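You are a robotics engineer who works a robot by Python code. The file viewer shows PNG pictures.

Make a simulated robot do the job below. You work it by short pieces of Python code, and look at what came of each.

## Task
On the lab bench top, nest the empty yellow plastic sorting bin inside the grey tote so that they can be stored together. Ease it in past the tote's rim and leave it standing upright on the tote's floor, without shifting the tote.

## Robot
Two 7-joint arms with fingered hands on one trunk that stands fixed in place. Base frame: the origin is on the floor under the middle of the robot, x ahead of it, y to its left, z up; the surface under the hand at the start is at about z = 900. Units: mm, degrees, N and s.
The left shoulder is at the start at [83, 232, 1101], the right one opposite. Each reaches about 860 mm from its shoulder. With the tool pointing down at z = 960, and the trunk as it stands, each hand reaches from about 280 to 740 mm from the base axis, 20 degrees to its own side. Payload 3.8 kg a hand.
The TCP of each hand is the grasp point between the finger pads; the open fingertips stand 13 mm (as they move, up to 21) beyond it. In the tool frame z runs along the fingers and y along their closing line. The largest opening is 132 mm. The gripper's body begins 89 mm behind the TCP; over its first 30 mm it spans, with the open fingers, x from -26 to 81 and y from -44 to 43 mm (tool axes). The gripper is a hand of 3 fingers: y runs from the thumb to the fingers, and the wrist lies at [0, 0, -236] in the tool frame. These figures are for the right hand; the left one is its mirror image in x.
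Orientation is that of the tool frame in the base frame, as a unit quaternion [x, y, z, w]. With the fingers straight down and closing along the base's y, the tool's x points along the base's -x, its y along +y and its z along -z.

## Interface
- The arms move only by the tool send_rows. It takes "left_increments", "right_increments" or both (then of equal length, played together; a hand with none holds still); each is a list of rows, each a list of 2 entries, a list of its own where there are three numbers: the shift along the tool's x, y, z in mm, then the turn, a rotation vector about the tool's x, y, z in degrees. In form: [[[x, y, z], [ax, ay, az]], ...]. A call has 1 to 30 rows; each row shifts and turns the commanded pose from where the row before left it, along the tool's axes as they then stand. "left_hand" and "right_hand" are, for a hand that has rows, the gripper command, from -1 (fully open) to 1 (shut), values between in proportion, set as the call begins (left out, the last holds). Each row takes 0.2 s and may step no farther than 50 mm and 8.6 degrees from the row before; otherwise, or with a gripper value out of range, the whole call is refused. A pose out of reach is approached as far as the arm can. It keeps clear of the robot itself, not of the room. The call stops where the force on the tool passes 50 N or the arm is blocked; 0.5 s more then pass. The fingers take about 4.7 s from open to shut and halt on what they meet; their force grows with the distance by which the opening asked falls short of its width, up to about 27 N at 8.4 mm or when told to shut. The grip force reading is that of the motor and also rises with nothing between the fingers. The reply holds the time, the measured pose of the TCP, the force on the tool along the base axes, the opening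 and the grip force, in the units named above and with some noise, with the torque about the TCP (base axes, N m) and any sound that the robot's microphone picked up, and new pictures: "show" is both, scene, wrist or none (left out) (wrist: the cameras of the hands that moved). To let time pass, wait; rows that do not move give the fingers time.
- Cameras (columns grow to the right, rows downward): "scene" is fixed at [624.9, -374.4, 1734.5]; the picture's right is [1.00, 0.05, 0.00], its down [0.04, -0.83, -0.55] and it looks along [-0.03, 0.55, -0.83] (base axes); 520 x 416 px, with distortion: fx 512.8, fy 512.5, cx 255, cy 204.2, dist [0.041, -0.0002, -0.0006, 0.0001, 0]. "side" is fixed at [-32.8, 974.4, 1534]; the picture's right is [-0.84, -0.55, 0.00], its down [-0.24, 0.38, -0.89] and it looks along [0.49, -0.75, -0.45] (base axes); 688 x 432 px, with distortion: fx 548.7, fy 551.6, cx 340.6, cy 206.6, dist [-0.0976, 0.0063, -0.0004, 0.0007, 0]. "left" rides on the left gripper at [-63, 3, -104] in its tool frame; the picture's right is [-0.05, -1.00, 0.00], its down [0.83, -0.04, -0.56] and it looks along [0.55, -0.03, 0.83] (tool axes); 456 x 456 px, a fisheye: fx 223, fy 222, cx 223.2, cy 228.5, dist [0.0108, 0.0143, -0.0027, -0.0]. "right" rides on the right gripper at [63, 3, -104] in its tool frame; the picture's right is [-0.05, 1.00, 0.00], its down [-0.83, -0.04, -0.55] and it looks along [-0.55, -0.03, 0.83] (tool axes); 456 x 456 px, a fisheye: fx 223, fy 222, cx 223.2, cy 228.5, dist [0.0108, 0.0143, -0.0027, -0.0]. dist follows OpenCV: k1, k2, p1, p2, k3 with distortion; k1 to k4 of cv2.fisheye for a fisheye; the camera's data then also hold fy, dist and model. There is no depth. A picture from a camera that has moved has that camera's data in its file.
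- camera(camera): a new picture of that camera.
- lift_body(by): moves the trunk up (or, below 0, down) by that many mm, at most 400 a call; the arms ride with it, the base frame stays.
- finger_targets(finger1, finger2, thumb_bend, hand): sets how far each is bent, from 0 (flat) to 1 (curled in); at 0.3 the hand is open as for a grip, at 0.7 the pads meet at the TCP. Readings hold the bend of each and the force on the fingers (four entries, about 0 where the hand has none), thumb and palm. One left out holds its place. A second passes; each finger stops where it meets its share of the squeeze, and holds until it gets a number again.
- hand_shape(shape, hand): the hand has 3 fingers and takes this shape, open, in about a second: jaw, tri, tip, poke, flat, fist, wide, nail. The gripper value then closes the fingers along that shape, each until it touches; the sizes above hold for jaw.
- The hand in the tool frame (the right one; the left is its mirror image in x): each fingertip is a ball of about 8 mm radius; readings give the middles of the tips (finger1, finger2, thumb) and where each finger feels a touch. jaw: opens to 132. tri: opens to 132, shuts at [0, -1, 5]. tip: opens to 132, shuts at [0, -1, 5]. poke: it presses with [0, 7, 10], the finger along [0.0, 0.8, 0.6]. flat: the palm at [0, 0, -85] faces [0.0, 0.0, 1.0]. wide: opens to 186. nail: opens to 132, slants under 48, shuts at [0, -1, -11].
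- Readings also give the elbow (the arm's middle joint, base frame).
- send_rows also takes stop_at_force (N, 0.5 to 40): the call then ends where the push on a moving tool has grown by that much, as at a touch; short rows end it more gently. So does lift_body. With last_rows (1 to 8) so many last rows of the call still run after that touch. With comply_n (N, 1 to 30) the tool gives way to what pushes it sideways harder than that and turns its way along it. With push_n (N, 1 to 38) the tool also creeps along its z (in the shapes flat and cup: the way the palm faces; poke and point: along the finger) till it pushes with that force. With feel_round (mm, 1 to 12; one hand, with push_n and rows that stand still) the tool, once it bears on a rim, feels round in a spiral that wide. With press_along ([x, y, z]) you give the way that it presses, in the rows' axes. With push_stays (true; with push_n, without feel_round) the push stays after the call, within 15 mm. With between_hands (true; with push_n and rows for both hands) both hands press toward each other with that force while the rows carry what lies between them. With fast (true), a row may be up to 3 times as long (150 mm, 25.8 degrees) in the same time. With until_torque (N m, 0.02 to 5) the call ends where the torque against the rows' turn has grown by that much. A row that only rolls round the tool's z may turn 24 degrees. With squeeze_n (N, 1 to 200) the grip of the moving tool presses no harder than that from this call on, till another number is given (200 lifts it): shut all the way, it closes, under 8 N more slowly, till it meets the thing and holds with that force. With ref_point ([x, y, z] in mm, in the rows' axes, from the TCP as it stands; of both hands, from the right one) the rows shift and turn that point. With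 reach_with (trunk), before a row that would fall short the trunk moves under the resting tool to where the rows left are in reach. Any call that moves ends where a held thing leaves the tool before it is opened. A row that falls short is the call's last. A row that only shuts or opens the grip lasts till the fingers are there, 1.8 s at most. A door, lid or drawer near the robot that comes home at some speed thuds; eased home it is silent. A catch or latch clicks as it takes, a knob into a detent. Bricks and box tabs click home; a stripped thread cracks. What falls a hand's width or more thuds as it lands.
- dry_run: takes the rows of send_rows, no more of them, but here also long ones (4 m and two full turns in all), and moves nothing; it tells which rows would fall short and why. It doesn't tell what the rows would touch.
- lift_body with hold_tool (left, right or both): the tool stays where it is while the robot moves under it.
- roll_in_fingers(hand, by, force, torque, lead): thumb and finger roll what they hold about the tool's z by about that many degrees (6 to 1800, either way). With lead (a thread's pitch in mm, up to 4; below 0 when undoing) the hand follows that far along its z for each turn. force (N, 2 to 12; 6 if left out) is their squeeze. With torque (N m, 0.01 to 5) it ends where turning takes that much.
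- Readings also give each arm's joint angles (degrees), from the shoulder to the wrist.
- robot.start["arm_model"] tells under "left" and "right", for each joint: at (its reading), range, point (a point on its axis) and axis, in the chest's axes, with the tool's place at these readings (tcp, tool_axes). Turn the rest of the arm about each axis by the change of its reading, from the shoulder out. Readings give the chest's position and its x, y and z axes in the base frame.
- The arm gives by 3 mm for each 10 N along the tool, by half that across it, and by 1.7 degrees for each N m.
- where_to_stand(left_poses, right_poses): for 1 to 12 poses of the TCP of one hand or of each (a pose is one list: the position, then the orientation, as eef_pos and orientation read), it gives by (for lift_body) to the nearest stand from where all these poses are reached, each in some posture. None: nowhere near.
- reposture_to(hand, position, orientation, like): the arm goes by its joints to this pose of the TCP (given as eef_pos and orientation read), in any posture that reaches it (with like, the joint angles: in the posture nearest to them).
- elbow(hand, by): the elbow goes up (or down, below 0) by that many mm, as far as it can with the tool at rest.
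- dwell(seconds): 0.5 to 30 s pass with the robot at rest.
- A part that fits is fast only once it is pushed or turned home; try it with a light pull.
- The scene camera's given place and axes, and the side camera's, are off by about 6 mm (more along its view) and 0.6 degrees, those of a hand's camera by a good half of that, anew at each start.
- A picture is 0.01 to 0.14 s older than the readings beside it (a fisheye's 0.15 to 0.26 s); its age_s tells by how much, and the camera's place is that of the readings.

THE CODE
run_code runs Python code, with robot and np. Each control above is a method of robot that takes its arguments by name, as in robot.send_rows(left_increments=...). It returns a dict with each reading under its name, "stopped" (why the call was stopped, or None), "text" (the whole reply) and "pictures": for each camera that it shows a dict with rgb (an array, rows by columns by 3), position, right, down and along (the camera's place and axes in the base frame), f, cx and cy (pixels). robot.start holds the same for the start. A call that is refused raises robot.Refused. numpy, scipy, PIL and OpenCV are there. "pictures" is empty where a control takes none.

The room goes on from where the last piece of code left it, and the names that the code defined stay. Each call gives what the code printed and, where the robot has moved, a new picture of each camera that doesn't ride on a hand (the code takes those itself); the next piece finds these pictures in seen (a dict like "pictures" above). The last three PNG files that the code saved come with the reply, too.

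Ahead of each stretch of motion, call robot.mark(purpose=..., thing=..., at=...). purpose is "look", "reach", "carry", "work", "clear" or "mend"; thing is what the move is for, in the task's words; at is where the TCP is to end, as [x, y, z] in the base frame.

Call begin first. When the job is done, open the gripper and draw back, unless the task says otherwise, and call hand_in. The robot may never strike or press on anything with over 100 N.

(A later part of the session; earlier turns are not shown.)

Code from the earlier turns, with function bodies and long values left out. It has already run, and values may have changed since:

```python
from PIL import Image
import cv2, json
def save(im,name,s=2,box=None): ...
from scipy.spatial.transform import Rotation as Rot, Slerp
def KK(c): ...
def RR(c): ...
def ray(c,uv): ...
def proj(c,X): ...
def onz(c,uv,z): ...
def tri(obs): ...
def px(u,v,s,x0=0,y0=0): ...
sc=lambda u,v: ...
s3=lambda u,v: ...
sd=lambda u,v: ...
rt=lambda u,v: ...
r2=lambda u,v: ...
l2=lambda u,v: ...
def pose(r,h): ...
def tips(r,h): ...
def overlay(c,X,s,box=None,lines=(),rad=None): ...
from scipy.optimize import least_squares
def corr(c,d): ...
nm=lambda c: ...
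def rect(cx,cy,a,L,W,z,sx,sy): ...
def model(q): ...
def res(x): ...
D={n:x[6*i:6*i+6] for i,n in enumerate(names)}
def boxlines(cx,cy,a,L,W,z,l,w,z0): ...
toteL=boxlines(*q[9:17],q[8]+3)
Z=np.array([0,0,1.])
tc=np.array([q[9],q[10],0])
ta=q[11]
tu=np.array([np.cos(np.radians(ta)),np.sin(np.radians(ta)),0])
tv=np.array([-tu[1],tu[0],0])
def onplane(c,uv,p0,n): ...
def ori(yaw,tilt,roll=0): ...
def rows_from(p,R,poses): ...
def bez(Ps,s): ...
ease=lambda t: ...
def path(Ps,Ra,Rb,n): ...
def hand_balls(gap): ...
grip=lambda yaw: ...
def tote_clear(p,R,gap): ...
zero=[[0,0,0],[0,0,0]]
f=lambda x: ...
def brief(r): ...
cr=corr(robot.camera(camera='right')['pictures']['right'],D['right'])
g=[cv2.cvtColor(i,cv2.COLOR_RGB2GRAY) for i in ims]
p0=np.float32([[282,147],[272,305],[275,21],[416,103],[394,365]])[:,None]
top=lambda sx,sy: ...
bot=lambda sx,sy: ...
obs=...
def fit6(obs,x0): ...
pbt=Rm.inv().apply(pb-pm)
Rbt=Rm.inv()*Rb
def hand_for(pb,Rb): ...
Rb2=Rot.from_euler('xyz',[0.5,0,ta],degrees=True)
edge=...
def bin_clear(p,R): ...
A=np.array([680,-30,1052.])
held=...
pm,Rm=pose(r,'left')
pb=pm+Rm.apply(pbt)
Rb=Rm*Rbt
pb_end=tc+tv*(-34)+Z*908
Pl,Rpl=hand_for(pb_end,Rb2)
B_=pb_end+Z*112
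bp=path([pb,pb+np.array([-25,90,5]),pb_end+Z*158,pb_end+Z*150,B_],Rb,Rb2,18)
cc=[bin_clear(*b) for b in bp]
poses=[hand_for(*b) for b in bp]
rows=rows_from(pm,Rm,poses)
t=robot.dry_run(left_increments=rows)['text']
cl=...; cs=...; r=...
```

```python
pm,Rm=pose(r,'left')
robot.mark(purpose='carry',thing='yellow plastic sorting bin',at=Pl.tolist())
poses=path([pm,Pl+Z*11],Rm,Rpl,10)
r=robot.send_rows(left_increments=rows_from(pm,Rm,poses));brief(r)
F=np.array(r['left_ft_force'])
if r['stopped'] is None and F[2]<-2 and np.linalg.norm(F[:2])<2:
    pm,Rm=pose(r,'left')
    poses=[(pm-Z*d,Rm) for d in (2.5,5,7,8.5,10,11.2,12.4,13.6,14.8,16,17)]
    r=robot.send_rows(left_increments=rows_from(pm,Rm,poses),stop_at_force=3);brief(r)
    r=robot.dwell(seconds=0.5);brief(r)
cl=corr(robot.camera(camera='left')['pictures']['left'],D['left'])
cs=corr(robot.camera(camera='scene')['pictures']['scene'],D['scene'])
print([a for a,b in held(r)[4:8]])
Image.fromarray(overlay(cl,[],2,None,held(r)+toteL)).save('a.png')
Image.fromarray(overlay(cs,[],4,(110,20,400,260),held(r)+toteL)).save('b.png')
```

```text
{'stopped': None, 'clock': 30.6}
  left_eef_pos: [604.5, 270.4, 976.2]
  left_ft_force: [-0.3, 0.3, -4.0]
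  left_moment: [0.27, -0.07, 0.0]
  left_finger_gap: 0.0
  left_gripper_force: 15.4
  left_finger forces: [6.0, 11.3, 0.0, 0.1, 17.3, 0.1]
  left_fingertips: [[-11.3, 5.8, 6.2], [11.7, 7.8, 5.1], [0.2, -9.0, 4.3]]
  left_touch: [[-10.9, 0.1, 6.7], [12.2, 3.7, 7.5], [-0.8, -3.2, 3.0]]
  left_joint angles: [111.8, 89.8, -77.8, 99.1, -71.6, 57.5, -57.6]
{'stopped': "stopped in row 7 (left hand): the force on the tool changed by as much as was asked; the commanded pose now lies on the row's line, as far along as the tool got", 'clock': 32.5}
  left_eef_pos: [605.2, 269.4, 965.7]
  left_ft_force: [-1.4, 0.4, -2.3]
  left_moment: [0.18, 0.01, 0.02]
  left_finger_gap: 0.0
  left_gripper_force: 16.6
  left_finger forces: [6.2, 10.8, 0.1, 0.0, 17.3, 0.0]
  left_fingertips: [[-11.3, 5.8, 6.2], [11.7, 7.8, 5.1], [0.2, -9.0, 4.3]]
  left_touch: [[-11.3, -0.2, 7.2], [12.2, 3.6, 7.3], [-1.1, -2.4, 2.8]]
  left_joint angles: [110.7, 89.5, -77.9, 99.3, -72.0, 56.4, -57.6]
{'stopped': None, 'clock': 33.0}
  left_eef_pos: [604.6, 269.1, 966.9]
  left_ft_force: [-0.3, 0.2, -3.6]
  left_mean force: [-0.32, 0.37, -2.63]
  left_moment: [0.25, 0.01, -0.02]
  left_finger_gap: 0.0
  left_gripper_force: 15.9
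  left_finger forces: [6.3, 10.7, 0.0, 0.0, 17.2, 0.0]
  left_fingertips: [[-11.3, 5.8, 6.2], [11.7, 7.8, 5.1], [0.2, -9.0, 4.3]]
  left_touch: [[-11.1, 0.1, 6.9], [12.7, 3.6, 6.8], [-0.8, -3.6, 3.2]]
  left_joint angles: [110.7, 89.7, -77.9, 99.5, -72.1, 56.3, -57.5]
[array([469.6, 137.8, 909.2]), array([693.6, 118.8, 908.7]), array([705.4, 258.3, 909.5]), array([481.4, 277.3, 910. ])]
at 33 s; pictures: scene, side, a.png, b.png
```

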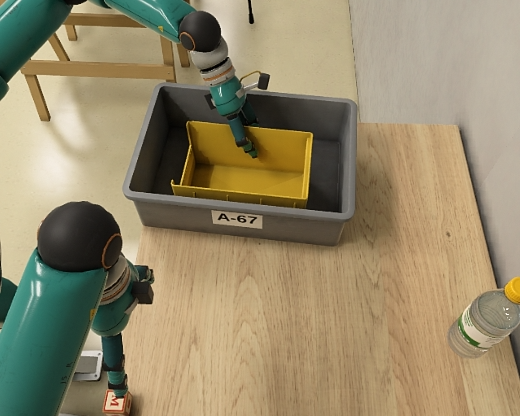

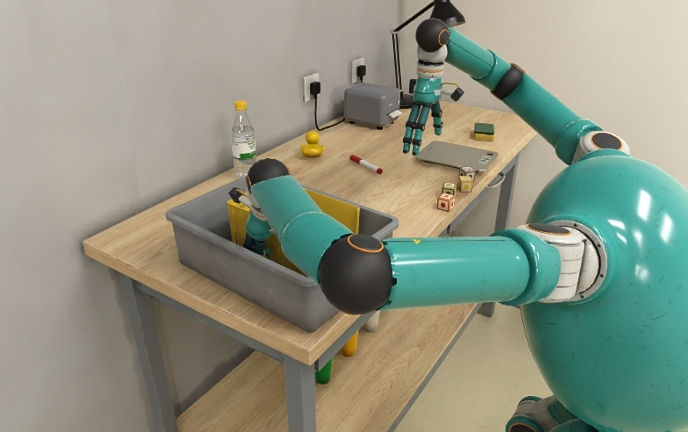

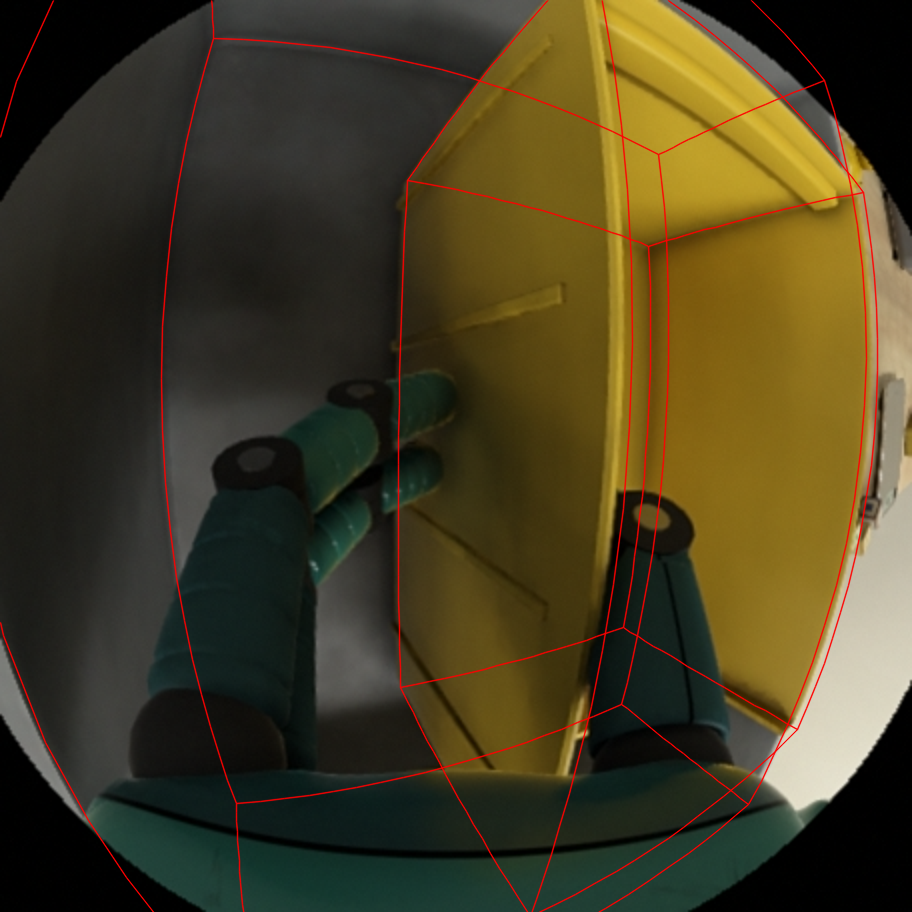

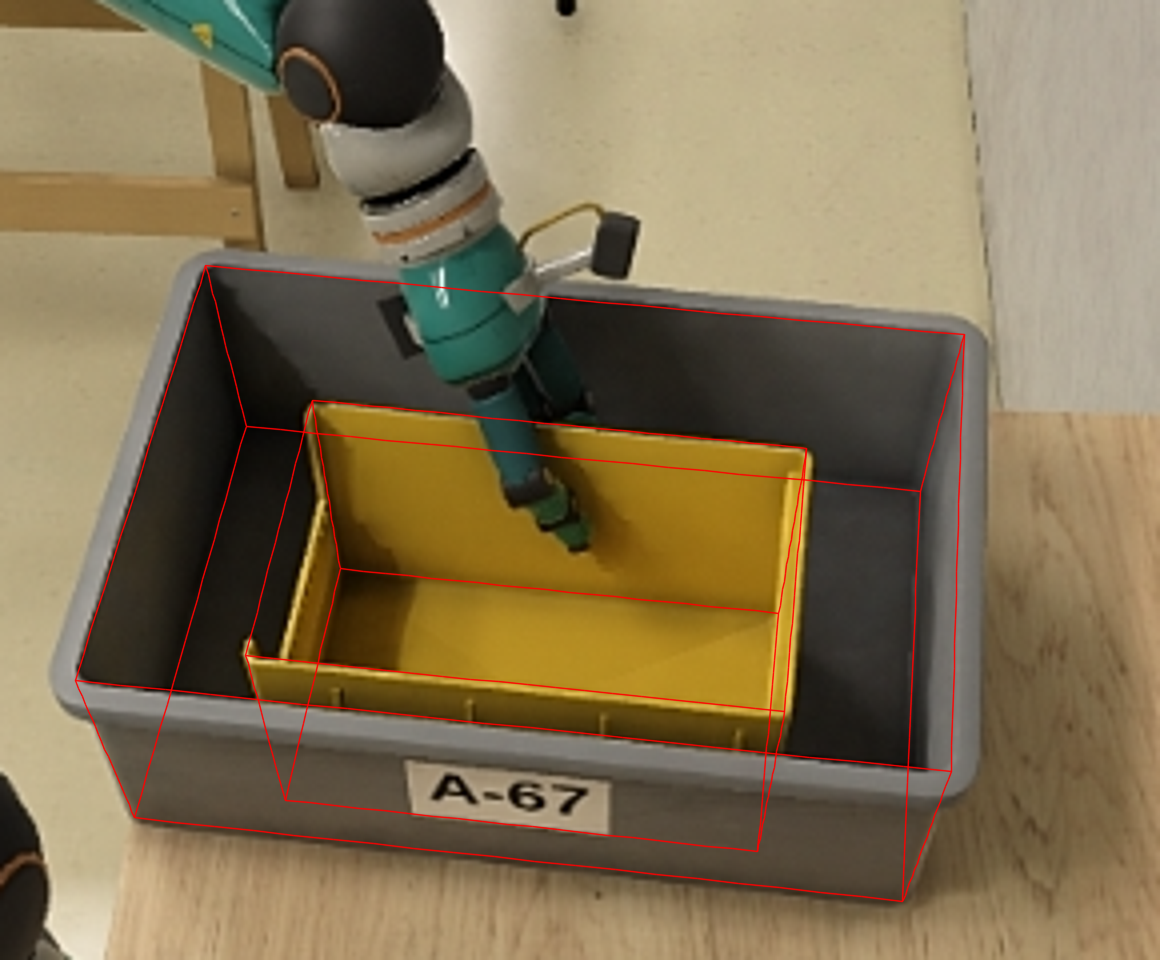

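```python
pm,Rm=pose(r,'left')
r=robot.send_rows(left_increments=rows_from(pm,Rm,[(pm-Z*1.5,Rm)]));brief(r)
pm,Rm=pose(r,'left')
out=pm+Z*165-tu*70
robot.mark(purpose='clear',thing='yellow plastic sorting bin',at=out.tolist())
r=robot.send_rows(left_increments=[zero],left_hand=0.62);brief(r)
cl=corr(robot.camera(camera='left')['pictures']['left'],D['left'])
Image.fromarray(overlay(cl,[],2,None,held(r))).save('a.png')
print(tote_clear(*pose(r,'left'),25))
```

```text
{'stopped': None, 'clock': 33.4}
  left_eef_pos: [604.8, 269.1, 966.7]
  left_ft_force: [-0.8, 0.0, -0.2]
  left_moment: [0.23, 0.07, 0.01]
  left_finger_gap: 0.0
  left_gripper_force: 15.9
  left_finger forces: [6.5, 11.1, 0.1, 0.1, 17.8, 0.1]
  left_fingertips: [[-11.3, 5.8, 6.2], [11.7, 7.8, 5.1], [0.2, -9.0, 4.3]]
  left_touch: [[-10.5, 0.4, 7.8], [12.4, 3.0, 7.8], [-1.0, -3.5, 2.5]]
  left_joint angles: [110.6, 89.6, -77.9, 99.5, -72.1, 56.2, -57.6]
{'stopped': None, 'clock': 34.7}
  left_eef_pos: [603.2, 268.5, 965.1]
  left_ft_force: [0.3, 0.7, 1.1]
  left_mean force: [-0.15, 0.09, 0.52]
  left_moment: [-0.01, -0.02, 0.0]
  left_finger_gap: 25.3
  left_gripper_force: 0.0
  left_finger forces: [0.1, 0.0, 0.0, 0.1, 0.0, 0.0]
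  left_fingertips: [[-12.1, 21.6, 6.1], [12.7, 21.3, 5.0], [0.0, -22.8, 3.9]]
  left_joint angles: [110.5, 89.7, -77.9, 99.6, -72.2, 56.0, -57.6]
18.06928700744605
at 35 s; pictures: scene, side, a.png
```

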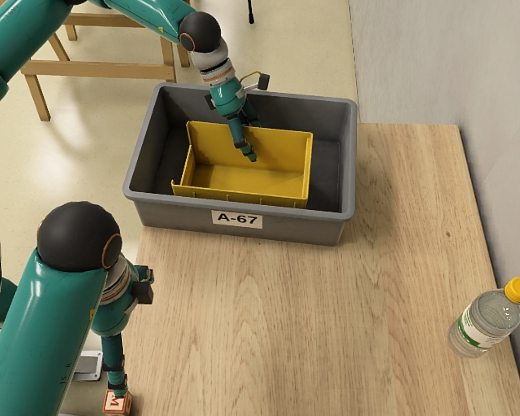

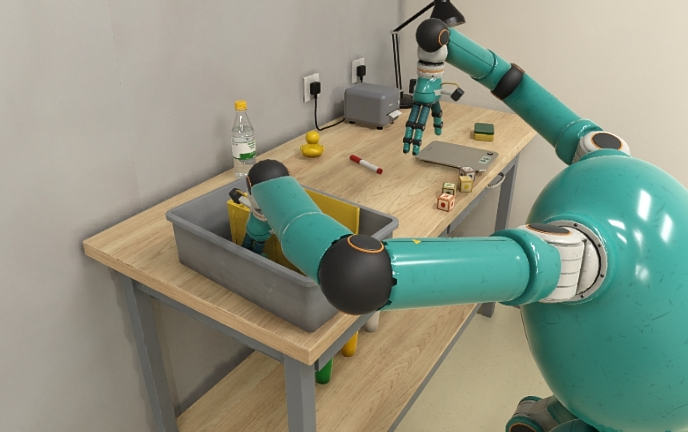

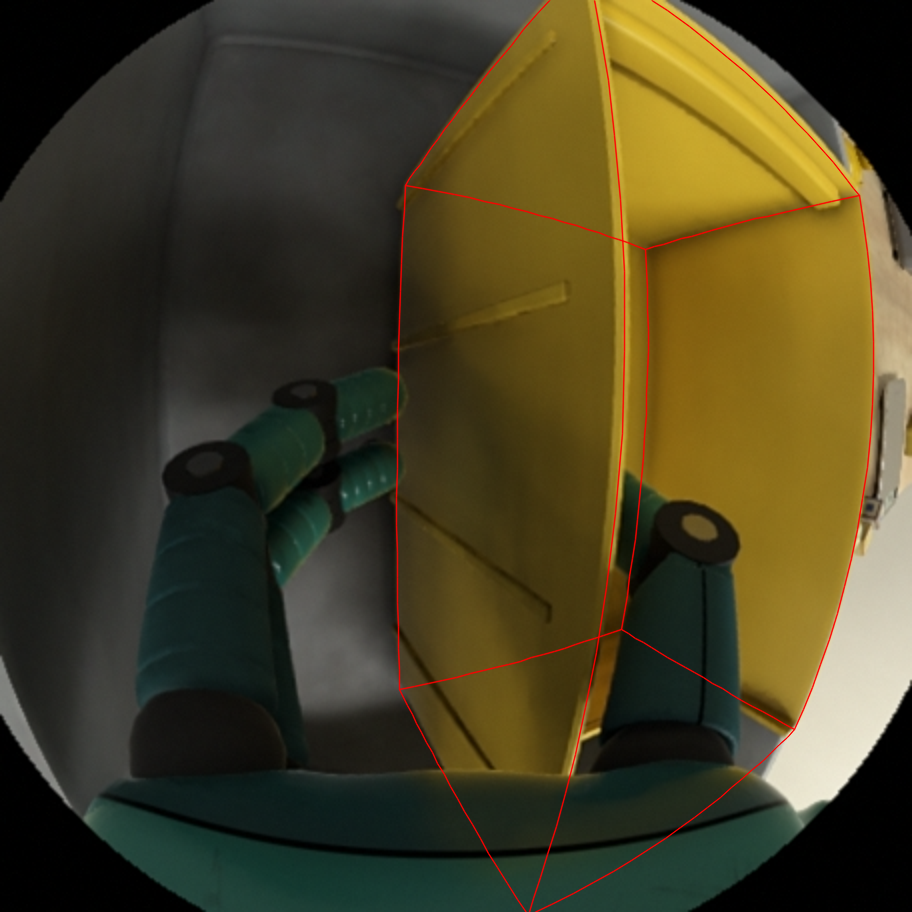

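```python
pm,Rm=pose(r,'left')
out=pm+Z*185-tu*90
Rout=Rm*Rot.from_euler('x',-12,degrees=True)
poses=path([pm,pm+Z*130-tu*15,out],Rm,Rout,13)
print([round(tote_clear(p_,R_,46)) for p_,R_ in poses])
rows=rows_from(pm,Rm,poses)
t=robot.dry_run(left_increments=rows)['text'];print(t)
if 'every row is in reach' in t:
    robot.mark(purpose='clear',thing='yellow plastic sorting bin',at=out.tolist())
    placed=held(r)
    r=robot.send_rows(left_increments=rows,left_hand=-1);brief(r)
    cl=corr(robot.camera(camera='left')['pictures']['left'],D['left'])
    cs=corr(robot.camera(camera='scene')['pictures']['scene'],D['scene'])
    cd=corr(robot.camera(camera='side')['pictures']['side'],D['side'])
    cr=robot.camera(camera='right')['pictures']['right']
    save(np.hstack([cl['rgb'],cr['rgb']]),'a.png',2)
    Image.fromarray(overlay(cs,[],4,(110,20,400,260),placed[:4]+toteL)).save('b.png')
    Image.fromarray(overlay(cd,[],4,(150,80,420,340),placed[:4]+toteL)).save('c.png')
```

```text
[16, 17, 18, 27, 40, 53, 70, 84, 96, 107, 115, 120, 121]
every row is in reach
left fingertips at the last pose, as now bent (base frame): [[527.0, 297.0, 1146.0], [505.0, 296.0, 1137.0], [515.0, 255.0, 1151.0]]
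{'stopped': None, 'clock': 37.8}
  left_eef_pos: [512.7, 277.8, 1149.4]
  left_ft_force: [1.1, 0.2, 0.5]
  left_moment: [-0.01, -0.04, 0.0]
  left_finger_gap: 131.2
  left_gripper_force: 0.2
  left_finger forces: [0.0, 0.0, 0.0, 0.0, 0.1, 0.0]
  left_fingertips: [[-11.7, 74.2, 5.2], [11.9, 73.7, 4.7], [0.3, -75.1, 4.3]]
  left_joint angles: [134.4, 92.4, -69.2, 103.5, -72.1, 91.2, -42.5]
at 38 s; pictures: scene, side, a.png, b.png, c.png
```

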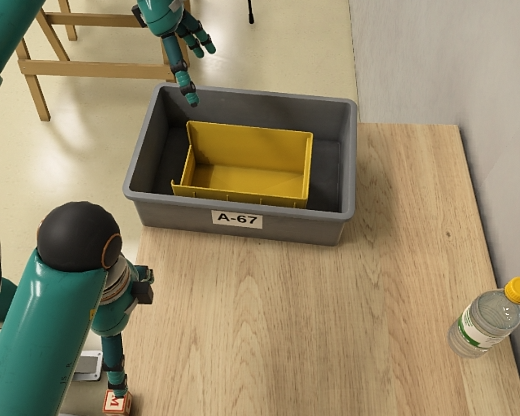

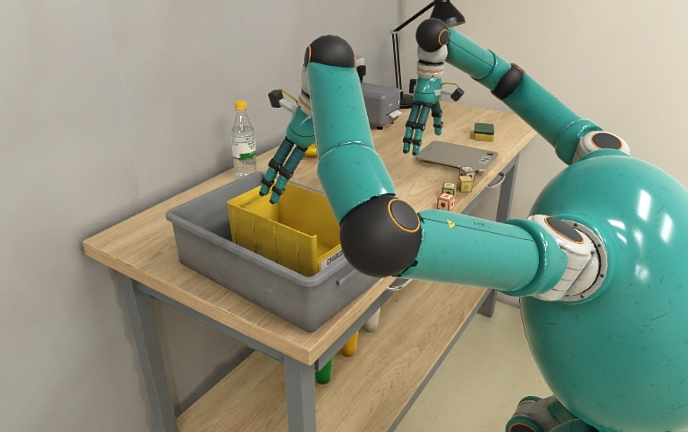

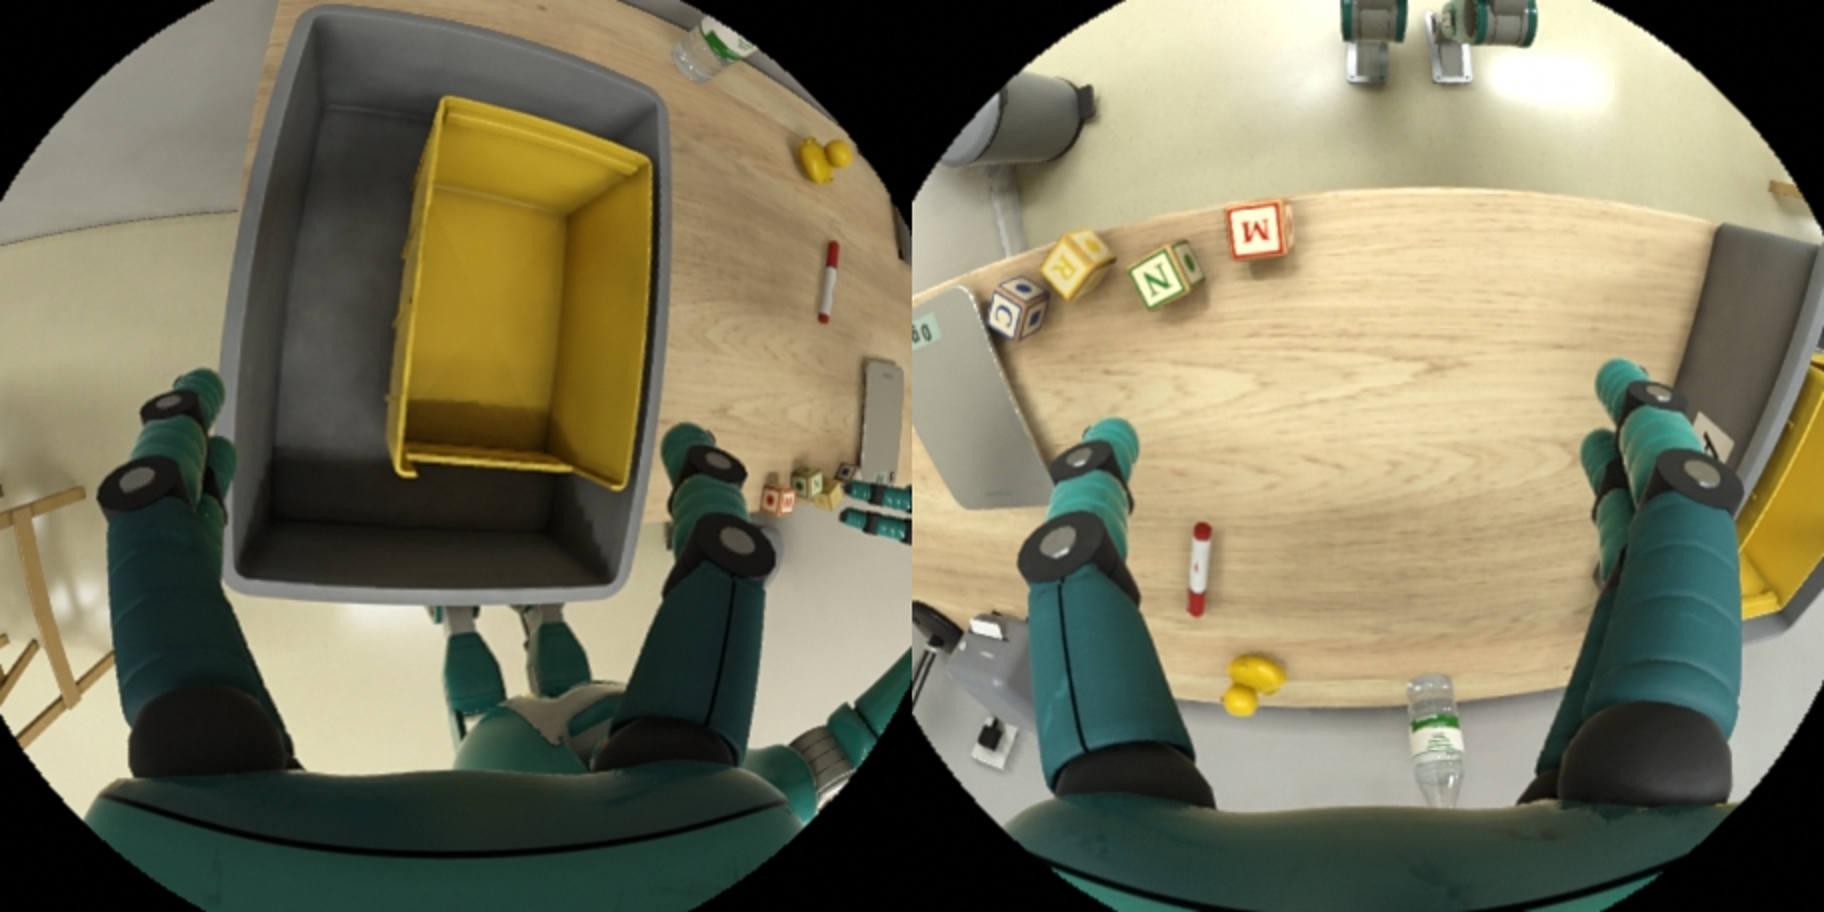

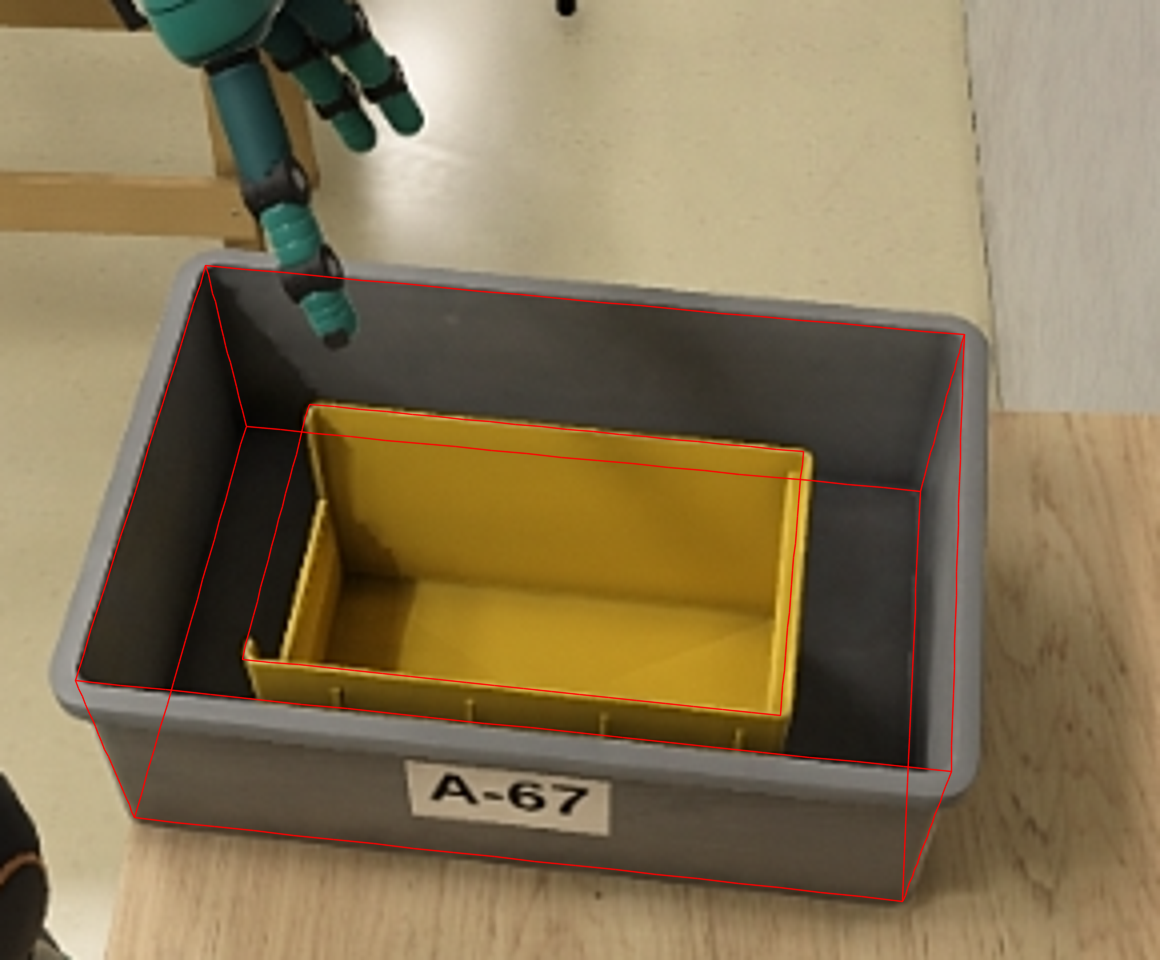

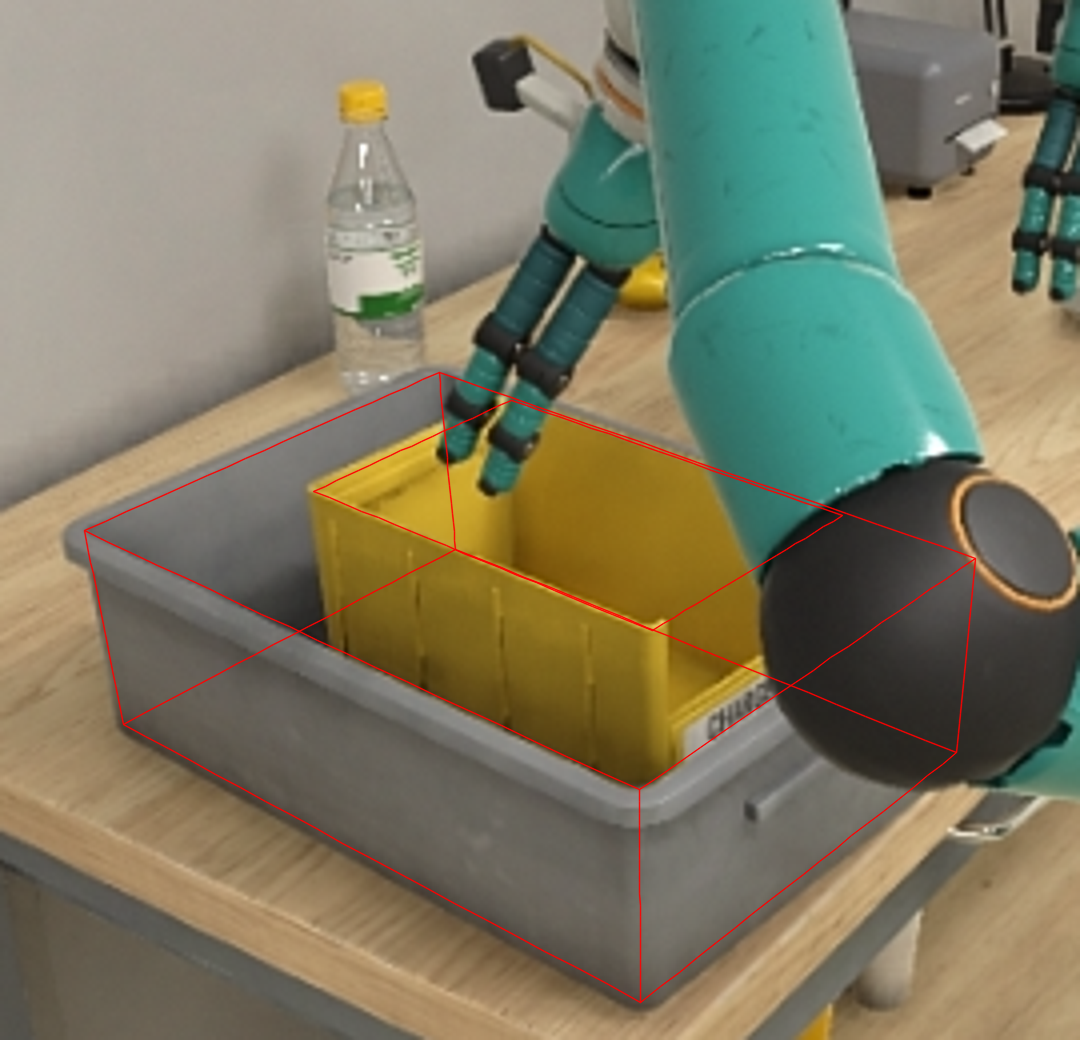

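Request:
hand_in()

```text
Handed in.
```

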